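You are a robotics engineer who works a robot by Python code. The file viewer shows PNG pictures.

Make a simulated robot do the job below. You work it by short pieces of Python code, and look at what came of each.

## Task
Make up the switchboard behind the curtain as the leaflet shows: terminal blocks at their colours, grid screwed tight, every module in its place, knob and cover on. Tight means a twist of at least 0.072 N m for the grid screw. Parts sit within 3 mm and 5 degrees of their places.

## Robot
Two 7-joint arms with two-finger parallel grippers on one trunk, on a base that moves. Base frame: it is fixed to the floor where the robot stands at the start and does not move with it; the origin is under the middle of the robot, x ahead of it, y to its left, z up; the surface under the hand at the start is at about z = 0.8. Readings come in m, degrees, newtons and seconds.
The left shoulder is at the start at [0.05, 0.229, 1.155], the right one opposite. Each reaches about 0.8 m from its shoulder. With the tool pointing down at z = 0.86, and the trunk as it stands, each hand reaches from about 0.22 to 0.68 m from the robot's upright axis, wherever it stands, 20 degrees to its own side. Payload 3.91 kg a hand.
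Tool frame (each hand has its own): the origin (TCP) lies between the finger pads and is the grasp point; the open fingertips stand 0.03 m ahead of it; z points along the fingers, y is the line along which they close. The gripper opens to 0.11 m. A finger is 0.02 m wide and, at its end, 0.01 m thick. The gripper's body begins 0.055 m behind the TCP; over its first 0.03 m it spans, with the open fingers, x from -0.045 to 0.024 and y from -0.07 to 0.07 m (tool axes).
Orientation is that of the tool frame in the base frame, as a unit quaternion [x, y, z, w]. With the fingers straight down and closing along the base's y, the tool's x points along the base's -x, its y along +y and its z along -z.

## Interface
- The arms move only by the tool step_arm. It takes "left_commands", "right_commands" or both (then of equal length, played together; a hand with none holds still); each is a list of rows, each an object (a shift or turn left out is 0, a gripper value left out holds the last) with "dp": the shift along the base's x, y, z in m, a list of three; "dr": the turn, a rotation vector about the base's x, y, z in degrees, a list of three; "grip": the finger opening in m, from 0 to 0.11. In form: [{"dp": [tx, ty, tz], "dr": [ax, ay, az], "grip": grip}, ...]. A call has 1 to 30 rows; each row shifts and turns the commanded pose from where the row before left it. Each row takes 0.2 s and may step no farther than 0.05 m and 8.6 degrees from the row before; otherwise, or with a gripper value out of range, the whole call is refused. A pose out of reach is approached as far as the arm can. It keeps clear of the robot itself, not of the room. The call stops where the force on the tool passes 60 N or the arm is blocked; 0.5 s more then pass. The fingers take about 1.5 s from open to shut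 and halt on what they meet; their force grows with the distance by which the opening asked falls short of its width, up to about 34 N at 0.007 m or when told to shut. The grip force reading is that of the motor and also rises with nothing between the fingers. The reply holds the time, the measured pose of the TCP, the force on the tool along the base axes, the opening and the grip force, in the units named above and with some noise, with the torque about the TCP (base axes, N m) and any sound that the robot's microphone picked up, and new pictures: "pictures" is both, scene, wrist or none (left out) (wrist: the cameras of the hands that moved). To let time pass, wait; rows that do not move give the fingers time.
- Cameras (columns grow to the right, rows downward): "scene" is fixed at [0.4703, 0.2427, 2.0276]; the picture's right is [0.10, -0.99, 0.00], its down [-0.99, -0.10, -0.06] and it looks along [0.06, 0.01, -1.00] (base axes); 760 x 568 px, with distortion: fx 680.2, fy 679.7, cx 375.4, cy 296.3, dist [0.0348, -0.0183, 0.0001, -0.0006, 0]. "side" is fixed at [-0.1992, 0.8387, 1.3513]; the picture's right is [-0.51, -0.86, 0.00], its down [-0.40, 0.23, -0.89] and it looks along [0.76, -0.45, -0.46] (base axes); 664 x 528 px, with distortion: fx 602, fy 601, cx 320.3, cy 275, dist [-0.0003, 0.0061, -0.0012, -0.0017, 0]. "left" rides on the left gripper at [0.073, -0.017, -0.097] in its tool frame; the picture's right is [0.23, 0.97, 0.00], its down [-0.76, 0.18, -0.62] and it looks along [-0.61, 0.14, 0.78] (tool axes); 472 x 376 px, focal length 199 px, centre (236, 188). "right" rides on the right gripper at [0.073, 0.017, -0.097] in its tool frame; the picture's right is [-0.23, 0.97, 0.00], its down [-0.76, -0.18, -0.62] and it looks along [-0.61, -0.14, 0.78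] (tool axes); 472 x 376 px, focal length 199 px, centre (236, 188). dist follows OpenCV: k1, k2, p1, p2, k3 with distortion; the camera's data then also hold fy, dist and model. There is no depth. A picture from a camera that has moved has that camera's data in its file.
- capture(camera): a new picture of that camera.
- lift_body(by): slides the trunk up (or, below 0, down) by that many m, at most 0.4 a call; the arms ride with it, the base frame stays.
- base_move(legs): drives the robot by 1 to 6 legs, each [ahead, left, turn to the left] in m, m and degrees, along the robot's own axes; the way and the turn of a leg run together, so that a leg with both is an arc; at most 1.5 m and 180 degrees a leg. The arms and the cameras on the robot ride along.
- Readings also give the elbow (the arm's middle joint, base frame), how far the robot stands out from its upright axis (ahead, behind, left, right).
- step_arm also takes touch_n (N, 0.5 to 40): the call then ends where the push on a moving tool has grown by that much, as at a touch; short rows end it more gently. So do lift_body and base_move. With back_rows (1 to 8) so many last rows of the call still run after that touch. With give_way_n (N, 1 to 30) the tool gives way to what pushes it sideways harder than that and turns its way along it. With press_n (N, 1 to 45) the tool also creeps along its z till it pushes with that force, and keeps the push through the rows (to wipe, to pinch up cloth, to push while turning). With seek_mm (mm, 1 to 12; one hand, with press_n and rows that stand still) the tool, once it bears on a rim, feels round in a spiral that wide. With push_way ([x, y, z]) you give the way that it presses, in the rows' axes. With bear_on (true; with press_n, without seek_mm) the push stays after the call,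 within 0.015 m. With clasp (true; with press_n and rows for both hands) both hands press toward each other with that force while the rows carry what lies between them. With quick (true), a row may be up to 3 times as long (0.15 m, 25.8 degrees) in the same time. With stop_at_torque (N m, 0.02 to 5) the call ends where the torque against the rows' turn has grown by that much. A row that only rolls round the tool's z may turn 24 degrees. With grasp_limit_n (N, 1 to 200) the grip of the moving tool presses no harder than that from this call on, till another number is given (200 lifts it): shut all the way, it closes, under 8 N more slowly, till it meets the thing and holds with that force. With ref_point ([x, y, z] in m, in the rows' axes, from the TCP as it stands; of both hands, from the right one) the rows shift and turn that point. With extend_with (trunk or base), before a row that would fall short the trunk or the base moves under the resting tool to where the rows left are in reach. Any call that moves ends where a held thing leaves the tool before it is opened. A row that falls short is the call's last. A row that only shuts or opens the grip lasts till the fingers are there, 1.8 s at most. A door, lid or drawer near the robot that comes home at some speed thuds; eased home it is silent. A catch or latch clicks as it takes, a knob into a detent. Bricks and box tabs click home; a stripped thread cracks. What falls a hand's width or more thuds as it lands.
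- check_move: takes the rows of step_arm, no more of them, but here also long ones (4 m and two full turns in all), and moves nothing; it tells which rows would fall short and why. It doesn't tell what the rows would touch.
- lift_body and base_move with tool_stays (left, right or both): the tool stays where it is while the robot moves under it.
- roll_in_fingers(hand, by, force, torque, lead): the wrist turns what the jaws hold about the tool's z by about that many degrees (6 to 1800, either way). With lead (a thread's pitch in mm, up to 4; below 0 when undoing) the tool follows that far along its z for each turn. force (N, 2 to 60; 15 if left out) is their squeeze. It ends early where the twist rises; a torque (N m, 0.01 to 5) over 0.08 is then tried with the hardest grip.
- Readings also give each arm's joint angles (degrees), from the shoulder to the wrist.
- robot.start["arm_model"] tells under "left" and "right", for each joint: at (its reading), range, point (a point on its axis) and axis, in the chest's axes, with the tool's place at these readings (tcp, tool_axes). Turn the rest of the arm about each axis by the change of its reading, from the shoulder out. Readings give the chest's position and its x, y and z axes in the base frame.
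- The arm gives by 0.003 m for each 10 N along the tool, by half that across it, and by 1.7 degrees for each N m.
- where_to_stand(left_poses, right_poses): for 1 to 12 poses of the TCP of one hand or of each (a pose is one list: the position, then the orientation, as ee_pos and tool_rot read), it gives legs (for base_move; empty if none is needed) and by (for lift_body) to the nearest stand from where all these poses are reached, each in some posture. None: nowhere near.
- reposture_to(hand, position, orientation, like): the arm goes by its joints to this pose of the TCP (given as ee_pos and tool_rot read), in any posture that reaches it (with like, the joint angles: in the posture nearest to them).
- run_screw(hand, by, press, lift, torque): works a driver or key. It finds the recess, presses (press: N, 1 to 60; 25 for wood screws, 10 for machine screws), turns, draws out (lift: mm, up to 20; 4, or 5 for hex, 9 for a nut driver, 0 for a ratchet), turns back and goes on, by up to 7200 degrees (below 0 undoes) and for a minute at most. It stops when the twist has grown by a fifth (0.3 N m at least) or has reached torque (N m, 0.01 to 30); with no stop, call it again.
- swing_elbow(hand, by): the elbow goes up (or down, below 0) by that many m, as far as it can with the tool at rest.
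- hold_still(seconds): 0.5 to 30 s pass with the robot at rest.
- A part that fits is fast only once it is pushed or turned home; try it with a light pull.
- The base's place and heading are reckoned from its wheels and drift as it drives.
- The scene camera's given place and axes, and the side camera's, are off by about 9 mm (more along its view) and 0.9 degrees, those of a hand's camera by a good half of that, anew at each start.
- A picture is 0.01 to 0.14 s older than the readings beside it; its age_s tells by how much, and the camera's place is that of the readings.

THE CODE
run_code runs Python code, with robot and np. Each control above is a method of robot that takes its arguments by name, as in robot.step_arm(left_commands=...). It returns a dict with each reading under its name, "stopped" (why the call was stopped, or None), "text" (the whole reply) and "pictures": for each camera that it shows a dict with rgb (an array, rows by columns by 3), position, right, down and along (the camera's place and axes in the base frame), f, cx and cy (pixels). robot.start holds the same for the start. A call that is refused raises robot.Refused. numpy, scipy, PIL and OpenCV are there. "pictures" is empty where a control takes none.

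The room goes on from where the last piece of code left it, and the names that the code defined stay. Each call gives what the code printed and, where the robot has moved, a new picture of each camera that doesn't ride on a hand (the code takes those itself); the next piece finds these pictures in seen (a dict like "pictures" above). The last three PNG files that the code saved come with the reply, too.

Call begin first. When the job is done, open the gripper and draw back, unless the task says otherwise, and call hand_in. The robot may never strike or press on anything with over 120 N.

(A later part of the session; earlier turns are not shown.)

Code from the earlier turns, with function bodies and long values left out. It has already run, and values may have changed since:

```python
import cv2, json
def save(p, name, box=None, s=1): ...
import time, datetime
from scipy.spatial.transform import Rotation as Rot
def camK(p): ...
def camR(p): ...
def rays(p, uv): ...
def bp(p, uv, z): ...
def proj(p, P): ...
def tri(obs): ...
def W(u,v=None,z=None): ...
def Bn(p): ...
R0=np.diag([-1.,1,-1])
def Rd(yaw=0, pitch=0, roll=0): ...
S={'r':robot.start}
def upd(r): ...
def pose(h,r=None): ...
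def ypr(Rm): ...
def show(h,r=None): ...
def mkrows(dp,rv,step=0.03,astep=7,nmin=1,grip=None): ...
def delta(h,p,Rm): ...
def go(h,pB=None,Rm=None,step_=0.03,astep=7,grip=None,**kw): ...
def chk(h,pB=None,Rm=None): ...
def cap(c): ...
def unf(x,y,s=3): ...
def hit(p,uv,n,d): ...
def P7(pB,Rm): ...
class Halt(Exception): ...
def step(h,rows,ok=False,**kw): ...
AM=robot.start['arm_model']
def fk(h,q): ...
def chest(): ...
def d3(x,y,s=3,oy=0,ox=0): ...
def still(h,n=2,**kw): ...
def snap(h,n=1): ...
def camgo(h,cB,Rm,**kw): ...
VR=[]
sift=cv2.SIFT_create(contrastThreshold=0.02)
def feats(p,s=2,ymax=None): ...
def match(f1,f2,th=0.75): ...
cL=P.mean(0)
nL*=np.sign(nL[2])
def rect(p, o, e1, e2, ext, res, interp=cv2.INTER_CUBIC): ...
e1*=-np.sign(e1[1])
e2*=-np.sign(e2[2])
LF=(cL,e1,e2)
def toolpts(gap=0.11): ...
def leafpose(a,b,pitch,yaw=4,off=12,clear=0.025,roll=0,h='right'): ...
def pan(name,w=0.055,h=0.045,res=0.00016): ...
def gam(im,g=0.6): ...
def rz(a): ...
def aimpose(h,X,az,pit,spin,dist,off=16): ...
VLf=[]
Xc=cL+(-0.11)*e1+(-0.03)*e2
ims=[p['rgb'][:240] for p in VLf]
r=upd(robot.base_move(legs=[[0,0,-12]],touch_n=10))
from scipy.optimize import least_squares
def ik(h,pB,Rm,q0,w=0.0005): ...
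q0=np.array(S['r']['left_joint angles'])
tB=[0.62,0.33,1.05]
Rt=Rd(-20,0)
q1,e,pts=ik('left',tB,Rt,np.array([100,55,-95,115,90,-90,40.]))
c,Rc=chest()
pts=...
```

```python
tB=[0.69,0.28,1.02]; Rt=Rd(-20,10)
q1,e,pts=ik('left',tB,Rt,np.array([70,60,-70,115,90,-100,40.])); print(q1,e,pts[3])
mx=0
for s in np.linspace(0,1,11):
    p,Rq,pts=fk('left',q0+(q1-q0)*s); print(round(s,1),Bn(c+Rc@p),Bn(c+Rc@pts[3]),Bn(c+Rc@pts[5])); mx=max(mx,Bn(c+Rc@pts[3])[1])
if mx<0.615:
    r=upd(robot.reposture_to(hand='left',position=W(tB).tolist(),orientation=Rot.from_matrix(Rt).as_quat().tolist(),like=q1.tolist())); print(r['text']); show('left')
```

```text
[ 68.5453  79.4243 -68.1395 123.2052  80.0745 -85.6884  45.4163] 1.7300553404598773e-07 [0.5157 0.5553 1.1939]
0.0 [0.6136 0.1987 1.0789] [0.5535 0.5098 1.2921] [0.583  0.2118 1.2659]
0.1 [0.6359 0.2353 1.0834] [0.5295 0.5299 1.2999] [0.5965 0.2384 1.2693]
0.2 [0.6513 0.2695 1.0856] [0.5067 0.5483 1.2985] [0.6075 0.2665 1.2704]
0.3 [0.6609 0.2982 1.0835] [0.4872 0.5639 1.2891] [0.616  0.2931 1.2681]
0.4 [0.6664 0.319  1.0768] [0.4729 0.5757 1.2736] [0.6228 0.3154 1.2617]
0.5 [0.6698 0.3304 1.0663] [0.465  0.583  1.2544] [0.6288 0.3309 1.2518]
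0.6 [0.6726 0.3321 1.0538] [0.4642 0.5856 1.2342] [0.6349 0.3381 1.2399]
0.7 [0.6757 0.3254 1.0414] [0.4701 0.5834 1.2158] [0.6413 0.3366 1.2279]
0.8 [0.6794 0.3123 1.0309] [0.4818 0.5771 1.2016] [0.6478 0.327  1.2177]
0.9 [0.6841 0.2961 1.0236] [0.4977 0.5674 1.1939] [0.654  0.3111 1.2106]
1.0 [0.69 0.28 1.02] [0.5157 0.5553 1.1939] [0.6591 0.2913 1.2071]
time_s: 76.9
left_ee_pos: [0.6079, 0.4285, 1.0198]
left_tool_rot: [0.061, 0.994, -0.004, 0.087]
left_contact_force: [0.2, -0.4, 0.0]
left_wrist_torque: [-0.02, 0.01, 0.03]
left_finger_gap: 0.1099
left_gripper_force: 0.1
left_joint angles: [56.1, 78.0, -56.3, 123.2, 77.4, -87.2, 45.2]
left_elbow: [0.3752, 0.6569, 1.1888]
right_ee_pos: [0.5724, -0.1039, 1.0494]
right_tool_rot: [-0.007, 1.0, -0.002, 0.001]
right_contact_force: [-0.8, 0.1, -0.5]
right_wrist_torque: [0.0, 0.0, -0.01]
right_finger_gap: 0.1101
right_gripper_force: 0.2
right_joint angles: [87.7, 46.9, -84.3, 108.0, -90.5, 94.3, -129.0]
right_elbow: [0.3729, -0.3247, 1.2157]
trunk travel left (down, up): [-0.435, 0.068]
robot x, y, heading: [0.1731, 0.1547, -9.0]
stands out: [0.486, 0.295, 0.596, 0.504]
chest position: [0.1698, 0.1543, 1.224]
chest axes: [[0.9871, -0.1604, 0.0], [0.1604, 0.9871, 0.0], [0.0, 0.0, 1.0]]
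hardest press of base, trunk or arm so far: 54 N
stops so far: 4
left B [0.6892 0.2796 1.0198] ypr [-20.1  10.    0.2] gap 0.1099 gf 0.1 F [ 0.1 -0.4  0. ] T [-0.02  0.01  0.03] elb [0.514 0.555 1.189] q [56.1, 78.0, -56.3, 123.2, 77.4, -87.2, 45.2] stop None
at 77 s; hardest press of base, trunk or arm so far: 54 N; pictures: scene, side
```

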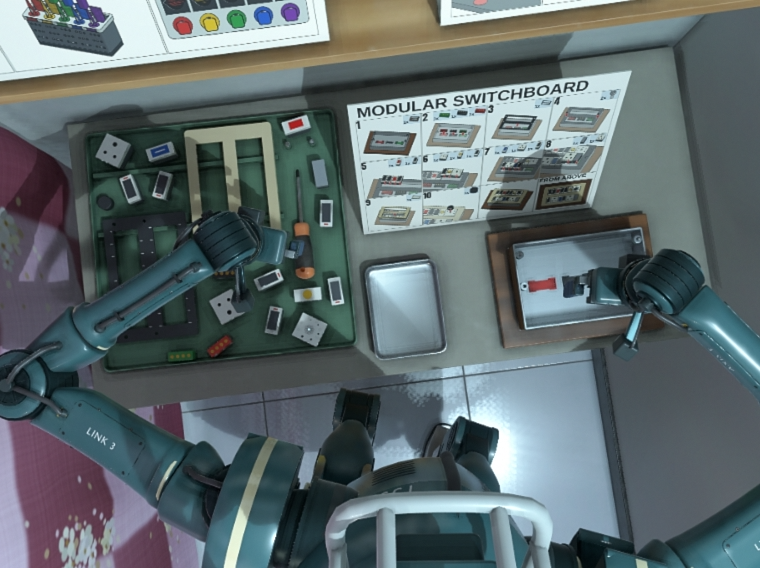

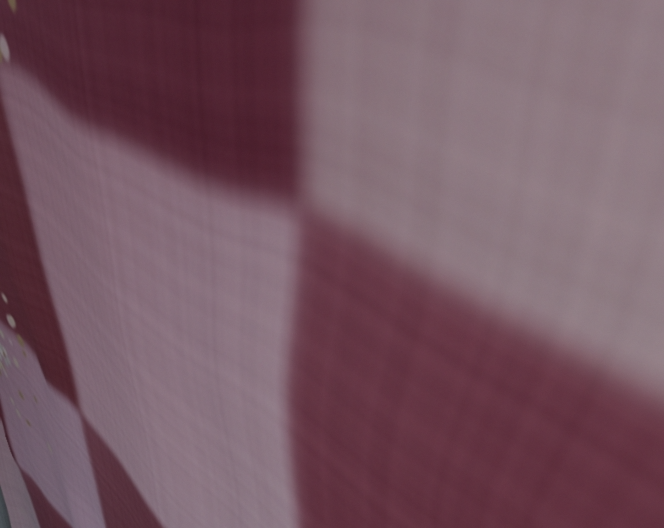

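```python
r=upd(robot.swing_elbow(hand='left',by=-0.06)); show('left')
VLf=[]
Xc=cL+(-0.11)*e1+(-0.03)*e2
for az,pit,spin,dist in [(-25,45,0,0.3),(-10,60,0,0.23),(-25,55,30,0.25),(-10,55,65,0.25),(-5,50,90,0.25),(0,60,20,0.21),(10,60,-20,0.24),(5,50,-55,0.24),(-5,50,-90,0.25),(-20,50,-60,0.24),(-30,60,-20,0.24),(0,35,0,0.25),(-10,70,0,0.25)]:
    t,Rm,cl,zm=aimpose('left',Xc,az,pit,spin,dist)
    c=chk('left',t,Rm)
    if cl<0.04 or zm<0.9 or 'every row' not in c: print('skip',az,pit,spin,cl,zm,c[:150]); continue
    go('left',t,Rm,step_=0.02); still('left'); show('left'); VLf.append(snap('left',2))
ims=[p['rgb'][:240] for p in VLf]
while len(ims)%3: ims.append(ims[0]*0)
save(np.vstack([np.hstack(ims[i:i+3]) for i in range(0,len(ims),3)]),'a.png')
```

```text
left B [0.6891 0.2796 1.0199] ypr [-20.  10.   0.] gap 0.1099 gf 0.1 F [ 0.5  0.9 -0.9] T [-0.02 -0.01 -0.01] elb [0.51  0.542 1.132] q [29.4, 69.0, -23.8, 123.2, 71.3, -98.5, 42.0] stop None
left B [0.6893 0.035  1.0804] ypr [-26.1  29.2  -5.3] gap 0.1099 gf 0.0 F [-0.2  0.3 -0.6] T [-0.01 -0.03 -0.03] elb [0.618 0.354 1.101] q [62.0, 32.4, -51.3, 116.8, 51.6, -101.9, 58.5] stop None
left B [0.6994 0.0046 1.0164] ypr [-11.   43.9  -4.9] gap 0.1099 gf 0.0 F [0.2 0.1 0.2] T [-0.    0.03  0.  ] elb [0.602 0.332 1.068] q [56.1, 27.7, -65.2, 115.8, 21.4, -97.5, 76.3] stop None
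left B [0.6886 0.0074 1.0286] ypr [-59.9  31.4  23.4] gap 0.1099 gf 0.1 F [ 0.3 -0.3 -0.2] T [-0.    0.03 -0.01] elb [0.625 0.336 1.106] q [65.9, 30.4, -70.8, 116.4, 35.4, -96.7, 42.1] stop None
left B [ 0.6718 -0.0346  1.0187] ypr [-72.9   9.6  43.3] gap 0.1099 gf 0.1 F [ 0.4 -0.4 -0.8] T [ 0.    0.02 -0.02] elb [0.629 0.236 1.148] q [77.4, 12.8, -87.7, 101.6, 36.7, -110.5, 33.2] stop None
left B [ 0.6738 -0.0482  1.0102] ypr [-83.3 -11.1  45. ] gap 0.1099 gf 0.1 F [-0.1 -0.5  0.3] T [-0.01  0.02  0.  ] elb [0.626 0.191 1.217] q [89.7, 4.3, -104.1, 91.5, 52.9, -104.7, 21.6] stop None
left B [ 0.7155 -0.0255  1.0059] ypr [-26.2  39.8  17.8] gap 0.1099 gf 0.0 F [-0.7 -0.4 -0.6] T [ 0.01 -0.   -0.04] elb [0.636 0.271 1.155] q [76.8, 19.2, -89.0, 99.9, 35.0, -98.3, 80.6] stop None
left B [ 0.6843 -0.0077  1.0155] ypr [ 34.6  40.9 -27.8] gap 0.1099 gf 0.2 F [-0.4 -0.1  0.1] T [-0.02 -0.03 -0.01] elb [0.621 0.29  1.102] q [66.6, 21.5, -79.7, 111.7, 21.5, -106.8, 121.5] stop None
left B [0.6881 0.0166 1.015 ] ypr [ 58.7  14.5 -46.3] gap 0.1099 gf 0.0 F [-1.  -0.6  0.1] T [ 0.    0.   -0.02] elb [0.602 0.348 1.066] q [55.8, 30.1, -68.5, 120.2, 17.0, -97.6, 145.0] stop None
left B [0.6724 0.0375 1.0016] ypr [ 72.2  -9.1 -56.4] gap 0.1099 gf 0.0 F [ 0.1 -0.1 -0.3] T [0.01 0.01 0.03] elb [0.535 0.379 0.991] q [33.1, 31.0, -54.7, 128.5, -2.7, -89.2, 160.4] stop None
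left B [0.7093 0.0524 1.0147] ypr [ 37.6  11.1 -48.5] gap 0.1099 gf 0.0 F [-0.5 -0.9 -0.1] T [-0.   -0.01 -0.04] elb [0.565 0.438 1.058] q [42.1, 45.5, -51.1, 124.3, 30.3, -70.4, 118.9] stop None
left B [0.7084 0.0498 1.0147] ypr [ -5.8  40.7 -27.8] gap 0.1099 gf 0.1 F [ 0.2 -0.3 -0.4] T [-0.02 -0.01  0.  ] elb [0.584 0.441 1.097] q [53.7, 49.3, -63.5, 123.4, 34.8, -66.5, 77.3] stop None
left B [ 0.7331 -0.009   1.0567] ypr [-1.2 19.2 -5.2] gap 0.1099 gf 0.1 F [ 0.1 -0.2  0.1] T [-0.02  0.03 -0.04] elb [0.636 0.293 1.144] q [74.0, 22.7, -64.8, 92.5, 56.4, -101.4, 79.5] stop None
left B [0.6644 0.0101 1.0063] ypr [-10.6  53.8  -5.1] gap 0.1099 gf 0.1 F [0.8 0.2 0.6] T [ 0.    0.01 -0.03] elb [0.621 0.337 1.104] q [65.4, 30.3, -85.9, 123.0, 13.2, -97.7, 94.1] stop None
at 108 s; hardest press of base, trunk or arm so far: 54 N; pictures: scene, side, a.png
```

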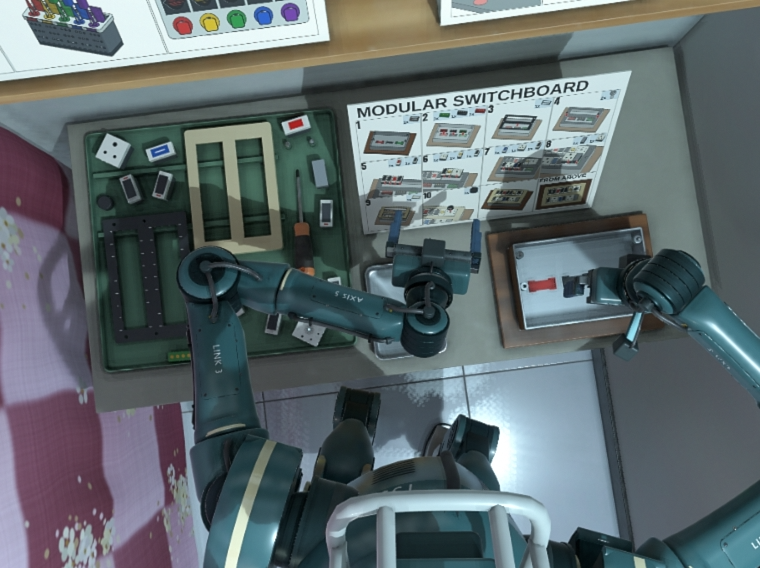

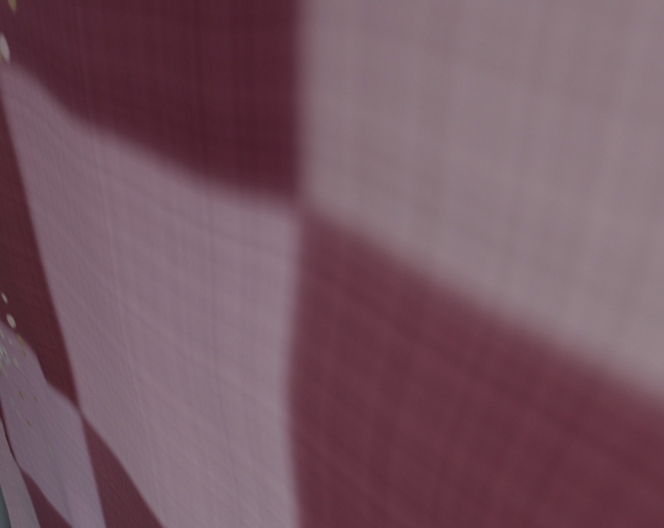

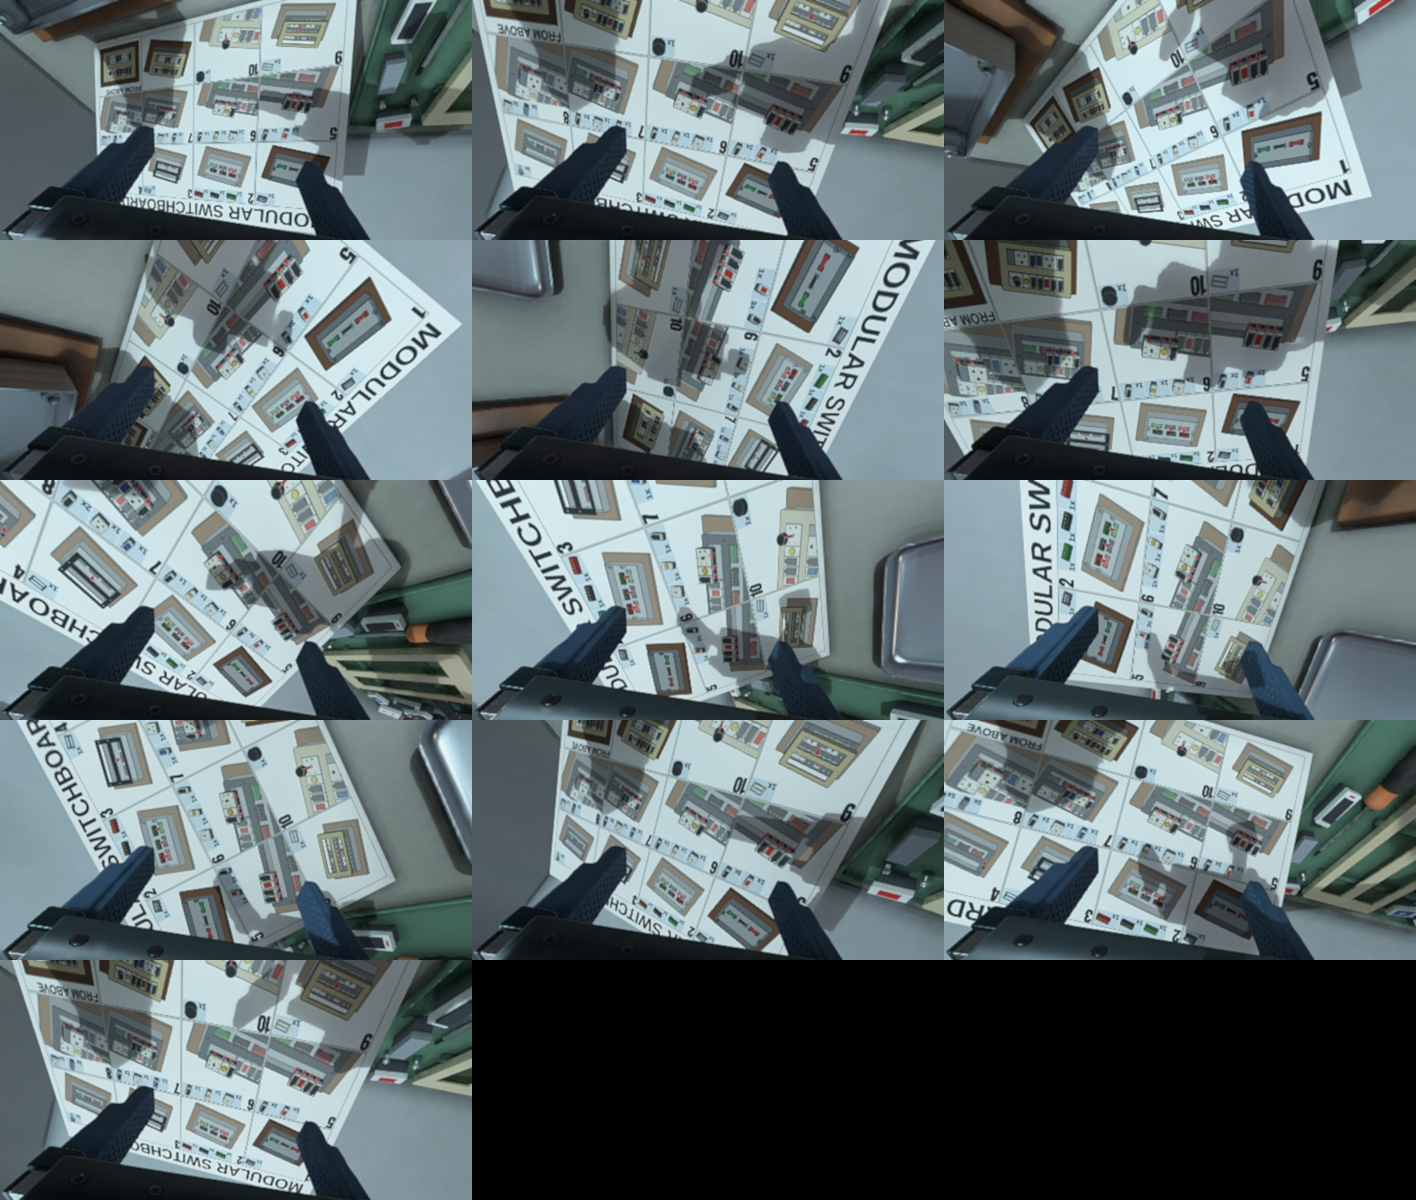

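```python
go('left',[0.68,0.2,1.03],Rd(-20,15)); go('left',[0.70,0.32,1.0],Rd(-10,0)); show('left')
VR2=[]
Xc=cL+(-0.03)*e1+(-0.03)*e2
for az,pit,spin,dist in [(0,35,0,0.26),(0,55,-30,0.24),(0,55,20,0.22),(-10,45,60,0.24),(10,50,90,0.25),(0,40,30,0.27)]:
    t,Rm,cl,zm=aimpose('right',Xc,az,pit,spin,dist)
    c=chk('right',t,Rm)
    if cl<0.04 or zm<0.91 or 'every row' not in c: print('skip',az,pit,spin,cl,zm,c[:150]); continue
    go('right',t,Rm,step_=0.02); still('right'); show('right'); VR2.append(snap('right',2))
go('right',[0.60,-0.12,1.03],Rd(-60,0)); show('right')
# masks of the gripper in each hand picture (open fingers)
MASK={}
m=np.zeros((376,472),np.uint8); cv2.fillPoly(m,[np.array([(0,0),(471,0),(471,190),(425,190),(375,145),(335,125),(312,116),(298,122),(299,152),(335,210),(120,240),(158,182),(146,155),(125,158),(85,188),(40,245),(0,245)])],255); MASK['right']=m
m=np.zeros((376,472),np.uint8); cv2.fillPoly(m,[np.array([(0,0),(471,0),(471,235),(375,235),(340,178),(320,155),(300,155),(290,180),(305,228),(120,196),(160,152),(158,120),(138,120),(100,138),(60,180),(0,215)])],255); MASK['left']=m
save(np.hstack([VR2[0]['rgb']//np.where(MASK['right'][...,None]>0,1,3).astype(np.uint8)+np.where(MASK['right'][...,None]>0,0,80).astype(np.uint8),VLf[0]['rgb']//np.where(MASK['left'][...,None]>0,1,3).astype(np.uint8)+np.where(MASK['left'][...,None]>0,0,80).astype(np.uint8)]),'a.png',None,1.5)
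```

```text
left B [0.6986 0.3193 0.9996] ypr [-9.8  0.5  0.2] gap 0.1099 gf 0.1 F [ 0.4 -0.2 -0.1] T [-0.01  0.01  0.03] elb [0.511 0.558 1.193] q [66.5, 79.8, -68.6, 114.3, 85.1, -89.7, 46.2] stop None
right B [ 0.7262 -0.0997  1.0639] ypr [ 0.9 18.9  5.7] gap 0.1101 gf 0.0 F [ 0.8 -0.1 -0.3] T [-0.01 -0.03 -0.01] elb [ 0.421 -0.289  1.204] q [87.5, 14.5, -81.0, 75.8, -101.4, 79.0, -143.1] stop None
right B [ 0.696  -0.0778  1.0237] ypr [ 35.1  31.5 -23.3] gap 0.1101 gf 0.0 F [-0.2  0.9  0.1] T [ 0.03 -0.06  0.01] elb [ 0.401 -0.313  1.194] q [86.9, 19.9, -93.8, 100.0, -129.8, 69.9, -142.4] stop None
right B [ 0.7096 -0.1169  1.0129] ypr [-22.9  35.7  25.2] gap 0.1101 gf 0.1 F [-0.  -0.5  0.6] T [ 0.04  0.   -0.01] elb [ 0.355 -0.345  1.139] q [74.0, 29.7, -80.4, 97.7, -126.2, 56.3, -114.9] stop None
right B [ 0.6911 -0.1216  1.0194] ypr [-66.8   9.1  43.6] gap 0.1101 gf 0.1 F [ 0.6  0.2 -0.1] T [0.05 0.02 0.01] elb [ 0.338 -0.349  1.103] q [64.6, 31.0, -69.2, 103.8, -133.1, 63.4, -68.9] stop None
right B [ 0.6766 -0.1552  1.001 ] ypr [-67.   -9.6  57.1] gap 0.1101 gf 0.0 F [ 0.3 -0.8 -0.3] T [ 0.01  0.01 -0.02] elb [ 0.271 -0.373  1.074] q [53.1, 41.8, -62.5, 103.6, -118.6, 39.3, -75.4] stop None
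right B [ 0.6995 -0.1251  1.0624] ypr [-29.8  19.5  25.2] gap 0.1101 gf 0.1 F [ 0.2  0.4 -0.4] T [ 0.02 -0.01  0.01] elb [ 0.372 -0.341  1.168] q [79.6, 27.4, -74.1, 92.3, -107.4, 70.9, -113.6] stop None
right B [ 0.5988 -0.1175  1.029 ] ypr [-60.4  -0.2   0.1] gap 0.1101 gf 0.1 F [0.  0.1 0.2] T [-0.02 -0.01  0.02] elb [ 0.388 -0.327  1.178] q [81.7, 23.6, -78.5, 95.4, -96.7, 98.7, -71.4] stop None
at 128 s; hardest press of base, trunk or arm so far: 54 N; pictures: scene, side, a.png
```

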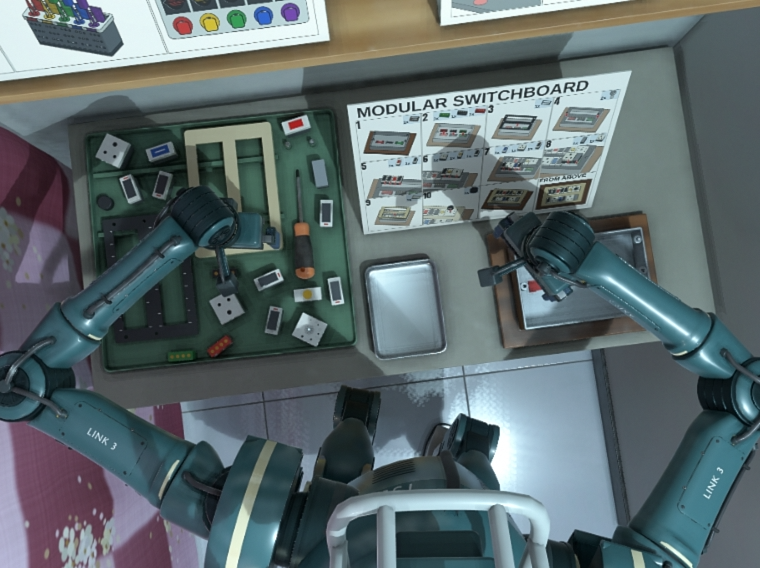

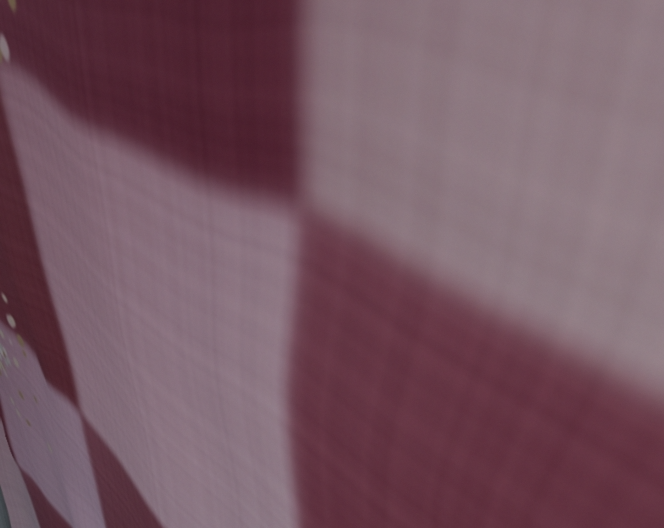

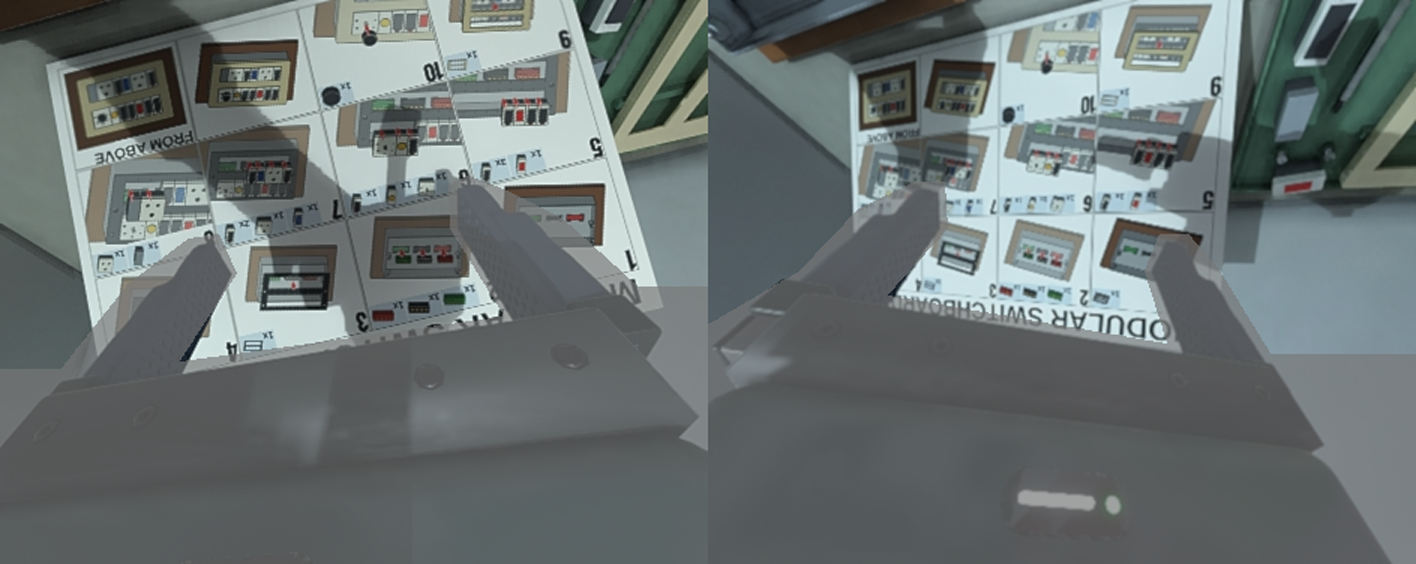

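```python
EXT=(-0.235,0.2,-0.195,0.115); RES=0.0005
def prep(p):
    im=rect(p,*LF,EXT,RES); q=dict(p); q['rgb']=MASK[p['h']] if p.get('h') in MASK else np.full(p['rgb'].shape[:2],255,np.uint8)
    m=rect(q,*LF,EXT,RES,cv2.INTER_NEAREST)
    g=np.log(cv2.cvtColor(im,cv2.COLOR_RGB2GRAY).astype(np.float32)+10)
    g=cv2.GaussianBlur(g,(0,0),1.5)-cv2.GaussianBlur(g,(0,0),6)
    return np.clip(128+g*220,0,255).astype(np.uint8),cv2.erode(m,np.ones((15,15),np.uint8))
ref,refm=prep(VR[0]); 
pts0=cv2.goodFeaturesToTrack(ref,260,0.03,12,mask=refm,blockSize=9).reshape(-1,2)
kr,dr_=sift.detectAndCompute(ref,refm)
def observe(p):
    g,m=prep(p); k,d=sift.detectAndCompute(g,m)
    mm=cv2.BFMatcher().knnMatch(dr_,d,k=2); gd=[a for a,b in mm if a.distance<0.8*b.distance]
    A=np.float32([kr[a.queryIdx].pt for a in gd]); Bq=np.float32([k[a.trainIdx].pt for a in gd])
    H,inl=cv2.findHomography(A,Bq,cv2.RANSAC,2.5)
    gw=cv2.warpPerspective(g,H,ref.shape[::-1],flags=cv2.INTER_CUBIC|cv2.WARP_INVERSE_MAP); mw=cv2.warpPerspective(m,H,ref.shape[::-1],flags=cv2.INTER_NEAREST|cv2.WARP_INVERSE_MAP)
    p1,st,er=cv2.calcOpticalFlowPyrLK(ref,gw,pts0.reshape(-1,1,2).astype(np.float32),None,winSize=(21,21),maxLevel=0)
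    p1=p1.reshape(-1,2); ok=[]
    for i,(a,b) in enumerate(zip(pts0,p1)):
        if not st[i] or np.linalg.norm(a-b)>3 or mw[int(a[1]),int(a[0])]==0: continue
        u=cv2.getRectSubPix(ref,(21,21),tuple(map(float,a))).ravel().astype(float); v=cv2.getRectSubPix(gw,(21,21),tuple(map(float,b))).ravel().astype(float)
        if np.corrcoef(u,v)[0,1]>0.85: ok.append(i)
    ok=np.array(ok); b=cv2.perspectiveTransform(p1[ok].reshape(-1,1,2),H).reshape(-1,2)
    X=cL+(EXT[0]+b[:,:1]*RES)*e1+(EXT[2]+b[:,1:]*RES)*e2
    return ok,proj(p,W(X))
ALL=[(p,0) for p in VR]+[(p,1) for p in VLf+VR2]
OB=[observe(p) for p,s in ALL]; print([len(o[0]) for o in OB])
ab0=np.c_[EXT[0]+pts0[:,0]*RES,EXT[2]+pts0[:,1]*RES]
def corr(p,x):
    q=dict(p); Rc=camR(p); q['position']=np.array(p['position'])+Rc.T@x[:3]
    Rn=Rot.from_rotvec(x[3:6]).as_matrix()@Rc; q['right'],q['down'],q['along']=Rn
    if len(x)>6: q['f']=p['f']*(1+x[6])
    return q
def world_pts(x,ab,s):
    # x[0:3] plane (offset, two tilts), x[3:6] stand shift (du,dv,dyaw), x[6]: dz
    X=cL+ab[:,:1]*e1+ab[:,1:]*e2+(x[0]+x[1]*ab[:,:1]+x[2]*ab[:,1:])*nL
    if s: X=(X-[0.2,0.11,0])@Rot.from_euler('z',x[5]).as_matrix().T+[0.2+x[3],0.11+x[4],x[6]]
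    return W(X)
def resid(x,usef=False):
    ab=ab0+x[21:].reshape(-1,2); out=[]
    for (p,s),(ix,uv) in zip(ALL,OB):
        xc=x[7:14] if p['h']=='right' else x[14:21]
        out.append((proj(corr(p,xc if usef else xc[:6]),world_pts(x,ab[ix],s))-uv).ravel())
    out.append(x[21:]*1.0)
    return np.concatenate(out)
from scipy.sparse import lil_matrix
n=21+2*len(ab0); mrows=len(resid(np.zeros(n))); Sp=lil_matrix((mrows,n),dtype=int); r0=0
for ix,uv in OB:
    Sp[r0:r0+2*len(ix),:21]=1
    for j,i in enumerate(ix): Sp[r0+2*j:r0+2*j+2,21+2*i:23+2*i]=1
    r0+=2*len(ix)
for i in range(n-21): Sp[r0+i,21+i]=1
t0=time.time()
for usef in (False,True):
    sol=least_squares(resid,np.zeros(n),jac_sparsity=Sp,x_scale='jac',loss='soft_l1',f_scale=0.5,args=(usef,),max_nfev=25)
    x=sol.x; print(usef,time.time()-t0,'rms',sol.fun[:r0].std(),'\nplane',x[:7],'\nR',x[7:10]*1e3,np.degrees(x[10:13]),x[13],'\nL',x[14:17]*1e3,np.degrees(x[17:20]),x[20])
    if not usef: sol0=sol
k=0;o=[]
for ix,uv in OB: e=sol0.fun[k:k+2*len(ix)].reshape(-1,2);k+=2*len(ix); o.append(np.r_[e.mean(0),e.std(0)])
print(np.round(o,2))
```

```text
[260, 180, 185, 54, 84, 107, 88, 92, 75, 71, 64, 31, 99, 149, 155, 135, 175, 144, 156, 145, 164, 202, 185, 155, 144, 118, 128, 134, 133, 95, 101, 126, 156, 163, 176, 204, 145, 159, 143, 135, 171]
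False 7.256355047225952 rms 0.7124658278071915 
plane [ 0.0003 -0.0078 -0.001  -0.0008 -0.0024  0.0008 -0.0002] 
R [6.9673 1.7385 7.1187] [ 0.0011 -1.0201 -0.1863] 0.0 
L [ 4.5268  2.717  -3.8965] [0.137  0.0641 0.3531] 0.0
True 14.61561107635498 rms 0.7101173156645793 
plane [ 0.0004 -0.0067 -0.0009 -0.0009 -0.0028  0.0015 -0.0002] 
R [7.1522 1.7737 7.3756] [ 0.0061 -0.9924 -0.1679] -0.0015745735640369926 
L [ 5.0018  2.933  -5.6449] [0.0803 0.1534 0.4049] 0.008828411871965683
[[ 0.01 -1.55  0.33  0.44]
 [ 0.74 -0.27  0.54  0.32]
 [-0.79 -0.06  0.34  0.21]
 [ 0.05  0.02  0.21  0.13]
 [ 0.13 -0.58  0.24  0.26]
 [ 0.13  0.26  0.21  0.36]
 [-0.55 -0.79  0.32  0.3 ]
 [-0.45  0.16  0.3   0.21]
 [-1.16 -0.37  0.43  0.25]
 [ 0.08  0.16  0.16  0.28]
 [ 0.37 -2.07  0.75  0.47]
 [-0.37  1.01  0.26  0.17]
 [ 1.85 -0.11  0.48  0.16]
 [ 0.15  0.63  0.19  0.3 ]
 [ 0.86 -0.18  0.27  0.26]
 [ 0.6   0.06  0.19  0.16]
 [ 0.85  1.55  0.54  0.42]
 [-0.26  0.84  0.13  0.17]
 [ 0.38 -0.64  0.15  0.13]
 [ 0.65  0.87  0.35  0.39]
 [-0.18  0.45  0.21  0.31]
 [ 0.21  0.61  0.5   0.29]
 [ 0.15  0.46  0.19  0.24]
 [-0.14  0.07  0.15  0.19]
 [ 1.   -1.04  0.27  0.4 ]
 [-0.19 -0.17  0.17  0.24]
 [ 0.32 -0.41  0.25  0.17]
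 [ 0.69 -0.48  0.22  0.21]
 [ 0.37  0.59  0.49  0.32]
 [ 0.06  0.4   0.15  0.16]
 [-0.8   0.04  0.3   0.29]
 [-0.54  0.4   0.39  0.37]
 [-0.01  0.8   0.21  0.21]
 [-0.38 -0.2   0.27  0.17]
 [-0.2  -0.34  0.29  0.31]
 [-0.66 -0.58  0.39  0.36]
 [-0.49 -0.16  0.31  0.23]
 [-1.07  0.35  0.72  0.36]
 [ 0.65  0.28  0.44  0.3 ]
 [-0.24 -0.24  0.35  0.21]
 [-0.94 -0.24  0.25  0.29]]
at 128 s; hardest press of base, trunk or arm so far: 54 N; pictures: none, as the robot has not moved
```

```python
rec=[]
for i in range(10):
    r=step('right',[{'dp':[0,0,0]}],pictures='wrist'); p=r['pictures']['right']; t,Rm=pose('right')
    q=cap('right')
    rec.append((t,ypr(Rm),np.array(p['position']),camR(p),r['right_joint angles'],p['rgb'],np.array(q['position'])))
print(np.array([a[0] for a in rec]).std(0)*1e3, np.array([a[1] for a in rec]).std(0), np.array([a[2] for a in rec]).std(0)*1e3)
print(np.array([Rot.from_matrix(a[3]@rec[0][3].T).as_rotvec(degrees=True) for a in rec]).std(0), np.array([a[4] for a in rec]).std(0))
print(np.array([a[2]-a[6] for a in rec]).std(0))
print(np.array([a[0] for a in rec])); 
g0=cv2.cvtColor(rec[0][5],cv2.COLOR_RGB2GRAY)[:110].astype(np.float32)
print([np.round(cv2.phaseCorrelate(g0,cv2.cvtColor(a[5],cv2.COLOR_RGB2GRAY)[:110].astype(np.float32))[0],2) for a in rec])
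for d in ([0.0005,0,0],[0.0005,0,0],[0.0005,0,0],[-0.0005,0,0],[-0.0005,0,0],[-0.0005,0,0],[0,0.0005,0],[0,0.0005,0],[0,0.0005,0],[0,-0.0005,0],[0,-0.0005,0],[0,-0.0005,0]):
    t0=S['r']['time_s']; r=step('right',[{'dp':d}]); a=pose('right')[0]; still('right',2); print(d,a,pose('right')[0],S['r']['time_s']-t0)
```

```text
[0.06  0.064 0.03 ] [0.0453 0.     0.0001] [0.03   0.0458 0.03  ]
[0.0025 0.0221 0.0077] [0. 0. 0. 0. 0. 0. 0.]
[0. 0. 0.]
[[0.61   0.0213 1.029 ]
 [0.6102 0.0214 1.0291]
 [0.6102 0.0215 1.0291]
 [0.6102 0.0215 1.0291]
 [0.6102 0.0215 1.0291]
 [0.6102 0.0215 1.0291]
 [0.6102 0.0214 1.0291]
 [0.6102 0.0214 1.0291]
 [0.6102 0.0214 1.0291]
 [0.6102 0.0214 1.0291]]
[array([-0.,  0.]), array([-0.33,  0.06]), array([-0.45,  0.1 ]), array([-0.47,  0.13]), array([-0.46,  0.14]), array([-0.45,  0.1 ]), array([-0.43,  0.08]), array([-0.43,  0.08]), array([-0.43,  0.06]), array([-0.43,  0.08])]
[0.0005, 0, 0] [0.6102 0.0214 1.0291] [0.6102 0.0214 1.0291] 0.8000000000000114
[0.0005, 0, 0] [0.6125 0.0205 1.0293] [0.6126 0.0205 1.0294] 0.9000000000000057
[0.0005, 0, 0] [0.6137 0.0205 1.0293] [0.6137 0.0206 1.0294] 1.0
[-0.0005, 0, 0] [0.6137 0.0206 1.0294] [0.6137 0.0206 1.0294] 0.799999999999983
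[-0.0005, 0, 0] [0.6125 0.0212 1.0303] [0.6126 0.0211 1.0304] 0.9000000000000057
[-0.0005, 0, 0] [0.6126 0.0222 1.0296] [0.6126 0.0222 1.0295] 1.0
[0, 0.0005, 0] [0.6112 0.0219 1.0299] [0.6117 0.022  1.0298] 1.1999999999999886
[0, 0.0005, 0] [0.6103 0.0239 1.0286] [0.6104 0.0239 1.0286] 1.0
[0, 0.0005, 0] [0.6103 0.0238 1.0286] [0.6103 0.0238 1.0285] 0.8000000000000114
[0, -0.0005, 0] [0.6104 0.0237 1.0285] [0.6104 0.0237 1.0285] 0.8000000000000114
[0, -0.0005, 0] [0.6128 0.0216 1.0301] [0.6127 0.0216 1.0301] 0.8999999999999773
[0, -0.0005, 0] [0.6115 0.022  1.0301] [0.6114 0.022  1.03  ] 1.0
at 142 s; hardest press of base, trunk or arm so far: 54 N; pictures: scene, side
```

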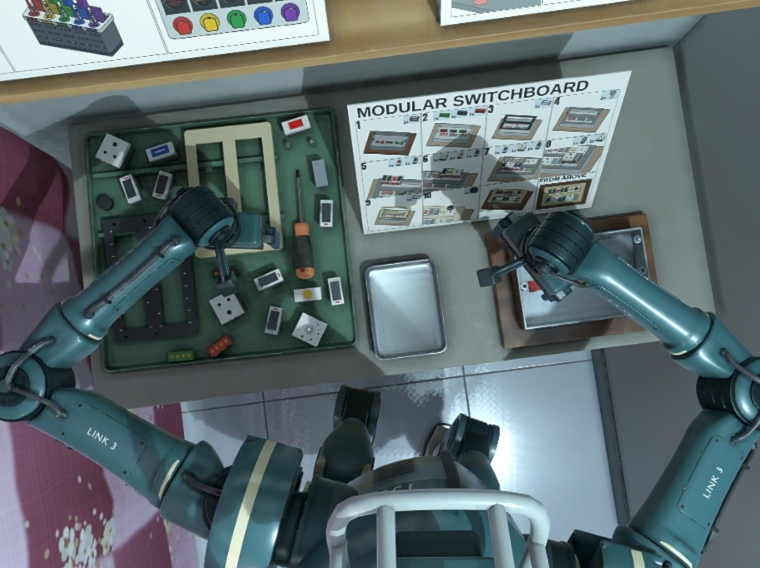

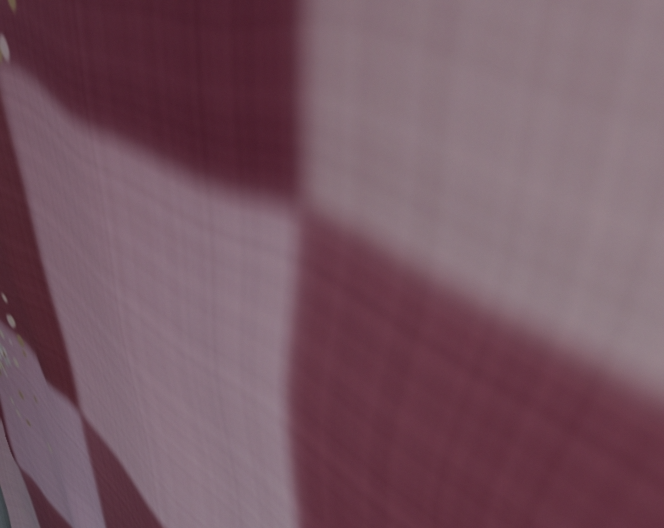

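```python
XC={'right':sol0.x[7:13].copy(),'left':sol0.x[14:20].copy()}
abF=ab0+sol0.x[21:].reshape(-1,2); XW=world_pts(sol0.x,abF,1)
t,Rm,cl,zm=aimpose('right',cL-0.03*e1-0.0*e2,0,50,0,0.22); print(cl,zm)
go('right',t,Rm,step_=0.02); still('right',3)
def pnp(p):
    ix,uv=observe(p); pc=corr(p,XC[p['h']])
    s=least_squares(lambda x:(proj(corr(pc,x),XW[ix])-uv).ravel(),np.zeros(6),loss='soft_l1',f_scale=0.3)
    q=corr(pc,s.x); Rc=camR(pc); Rq=camR(q)
    # true tcp implied
    t=p['tcp']; tt=q['position']+Rq.T@(Rc@(t-pc['position']))
    return tt,Rot.from_matrix(Rq.T@Rc).as_rotvec(degrees=True),q
cum=np.zeros(3); out=[]
for d in [[0,0,0]]+[[0.0005,0,0]]*3+[[-0.0005,0,0]]*3+[[0,0.0005,0]]*3+[[0,-0.0005,0]]*3+[[0,0.003,0],[0,-0.003,0],[0,0,0.003],[0,0,-0.003],[0,0.02,0],[0,-0.02,0]]:
    step('right',[{'dp':d}]); still('right',2); cum+=d; p=snap('right',2); tt,rv,q=pnp(p)
    c,Rc=chest(); pf=c+Rc@fk('right',p['q'])[0]
    out.append(np.r_[cum,p['tcp'],tt,pf,q['position'],p['position'],rv*1e-3])
o=np.array(out); o[:,3:18]-=np.tile(o[0,3:18],(len(o),1)); print('cmd | read | vision tcp | fk | vision cam | read cam| rot'); print(np.round(o*1e3,1))
```

```text
0.05729795522537864 0.9588108945107765
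cmd | read | vision tcp | fk | vision cam | read cam| rot
[[ 0.   0.   0.   0.   0.   0.   0.   0.   0.   0.   0.   0.   0.   0.   0.   0.   0.   0.   0.1 -0.1  0.1]
 [ 0.5  0.   0.   0.   0.   0.  -0.   0.   0.   0.   0.   0.  -0.   0.   0.   0.   0.   0.   0.1 -0.1  0.1]
 [ 1.   0.   0.   1.7  0.5  3.2  1.6  0.8  4.3  1.8 -0.2  2.   1.1  0.2  1.1  1.2  0.   0.   0.1 -0.1  0.2]
 [ 1.5  0.   0.   1.7  0.5  3.2  1.5  0.7  4.4  1.8 -0.2  2.   1.   0.2  1.   1.2  0.1 -0.1  0.1 -0.1  0.2]
 [ 1.   0.   0.   1.7  0.4  3.2  1.6  0.6  4.4  1.8 -0.2  2.   1.1  0.2  1.   1.2  0.  -0.1  0.1 -0.1  0.2]
 [ 0.5  0.   0.   1.7  0.4  3.2  1.6  0.6  4.4  1.8 -0.2  2.   1.1  0.2  1.1  1.2  0.  -0.1  0.1 -0.1  0.2]
 [ 0.   0.   0.  -0.7  0.2  1.5  0.8  1.1  0.7  0.   0.   0.  -0.1  0.1 -0.  -1.6 -0.6  0.8  0.  -0.1  0.3]
 [ 0.   0.5  0.  -1.1  0.1  1.5 -1.3  1.   2.6  0.3  0.5 -0.  -0.1  1.  -0.1  0.   0.2 -1.2  0.  -0.1  0.2]
 [ 0.   1.   0.   1.   0.6  2.8  2.   1.3  3.2  0.1  0.9  1.4 -0.1  1.1  1.  -1.1  0.5  0.6  0.1 -0.1  0.2]
 [ 0.   1.5  0.  -1.2  2.2  2.   0.7  3.4  1.4  0.6  0.7  1.5 -0.2  2.1  1.  -2.   1.   1.7  0.  -0.2  0.3]
 [ 0.   1.   0.   0.6  1.8  4.3  1.4  2.8  3.3  0.4  0.9  2.3 -0.1  1.1  1.  -0.9  0.1  2.   0.  -0.1  0.2]
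 [ 0.   0.5  0.   0.6  1.7  4.3  1.4  2.7  3.2  0.9  0.4  2.2 -0.1  1.   1.  -0.9  0.1  2.   0.  -0.1  0.2]
 [ 0.   0.   0.   0.5 -0.7  2.9  0.7 -0.5  3.6  0.4  0.   2.1  0.   0.   1.1 -0.2  0.1  0.4  0.1 -0.1  0.3]
 [ 0.   3.   0.  -0.1  2.4  2.1  0.4  2.3  2.3  0.1  2.7  1.6 -0.3  3.   1.  -0.7  3.4  1.   0.  -0.2  0.3]
 [ 0.   0.   0.   1.3  1.   3.7  1.9  2.8  4.1  1.3  0.3  2.1  0.5  0.6  1.  -0.1 -1.   0.5  0.1 -0.1  0.2]
 [ 0.   0.   3.   1.2 -0.4  5.4  1.7 -0.3  5.4  1.2 -1.4  3.1  0.6 -0.4  2.9  0.1 -0.6  2.9 -0.  -0.1  0.1]
 [ 0.   0.   0.   2.6 -0.7  0.9  3.9  0.2  1.8  1.2 -0.6  0.7  0.7 -0.  -0.1 -0.5 -0.9 -0.9  0.1 -0.1  0.2]
 [ 0.  20.   0.   0.7 21.   2.7  1.1 21.9  3.1  1.8 19.4  0.7  1.2 20.  -0.3  0.8 19.1 -0.7  0.  -0.1  0.2]
 [ 0.   0.   0.   0.8 -1.5  1.8  0.8 -0.8  3.4  1.3 -1.2  0.6  0.9 -1.1  0.2  0.9 -1.7 -1.4  0.1 -0.1  0.2]]
at 164 s; hardest press of base, trunk or arm so far: 54 N; pictures: scene, side
```

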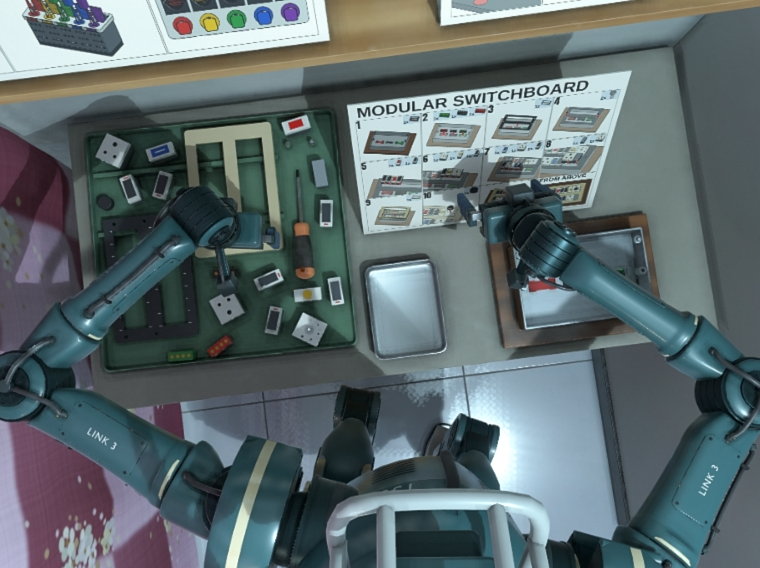

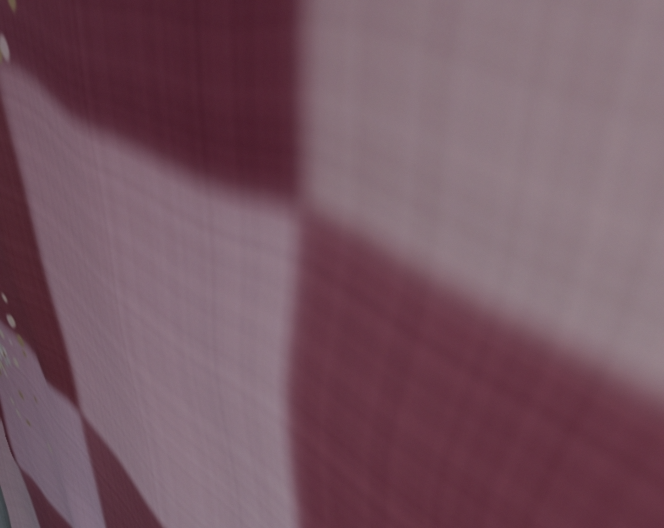

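```python
def fkx(h,q):
    s=1 if h=='left' else -1
    P=np.array([[0.05,0.229*s,0],[0.05,0.229*s,0],[0.05,0.229*s,0],[0.07,0.229*s,-0.31],[0.05,0.229*s,-0.61],[0.05,0.229*s,-0.61],[0.05,0.229*s,-0.61]])
    Rm=np.eye(3);t=np.zeros(3)
    for i in range(7):
        Ri=Rot.from_rotvec(AX[h][i]*np.radians(q[i])).as_matrix(); t=Rm@(P[i]-Ri@P[i])+t; Rm=Rm@Ri
    return Rm@np.array([0.05,0.229*s,-0.8])+t, Rm@R0
AX={}
for h in ('left','right'):
    m=AM[h]; Rm=np.eye(3); ax=[]
    for i in range(7):
        a=np.array(m['axis'][i]); a/=np.linalg.norm(a); ax.append(np.round(Rm@a)); Rm=Rm@Rot.from_rotvec(-a*np.radians(m['at'][i])).as_matrix()
    AX[h]=np.array(ax)
print(AX)
c0=np.array([0.1693,0.1549,1.2126]); Rc0=rz(3.01); c1,Rc1=chest(); print(c1)
for h,V,c,Rc in (('right',VR,c0,Rc0),('right',VR2,c1,Rc1),('left',VLf,c1,Rc1)):
    E=[]
    for p in V:
        t,Rm=fkx(h,p['q']); t=c+Rc@t; Rm=Rc@Rm
        E.append(np.r_[(p['tcp']-t)*1e3,Rm.T@(p['position']-t)*1e3,Rot.from_matrix(camR(p)@Rm).as_rotvec(degrees=True),Rot.from_matrix(p['Rt']@Rm.T).as_rotvec(degrees=True)])
    print(h,np.round(np.mean(E,0),2),'\n   ',np.round(np.std(E,0),2))
```

```text
{'left': array([[ 0., -1.,  0.],
       [ 1.,  0., -0.],
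       [ 0., -0.,  1.],
       [ 0., -1., -0.],
       [ 0., -0.,  1.],
       [ 0., -1., -0.],
       [ 0., -0.,  1.]]), 'right': array([[ 0., -1.,  0.],
       [-1.,  0., -0.],
       [ 0., -0., -1.],
       [-0., -1.,  0.],
       [ 0.,  0., -1.],
       [ 0., -1.,  0.],
       [ 0., -0., -1.]])}
[0.1702 0.1555 1.2136]
right [  0.71  -0.05   0.84  72.54  16.99 -96.2   27.38  34.52 -98.76   0.    -0.01  -0.  ] 
    [0.7  0.65 1.65 1.47 1.11 1.37 0.1  0.07 0.06 0.06 0.1  0.1 ]
right [  0.03  -0.87   0.56  72.58  16.64 -96.9   27.45  34.56 -98.76  -0.     0.01   0.02] 
    [0.37 0.73 0.6  0.75 0.46 0.39 0.08 0.06 0.08 0.09 0.06 0.06]
left [ -0.68  -0.71   3.47  72.08 -18.03 -99.47  32.48  25.8  -73.78  -0.01   0.02  -0.03] 
    [0.7  0.75 2.49 2.1  1.88 2.38 0.08 0.07 0.08 0.1  0.08 0.09]
at 164 s; hardest press of base, trunk or arm so far: 54 N; pictures: none, as the robot has not moved
```

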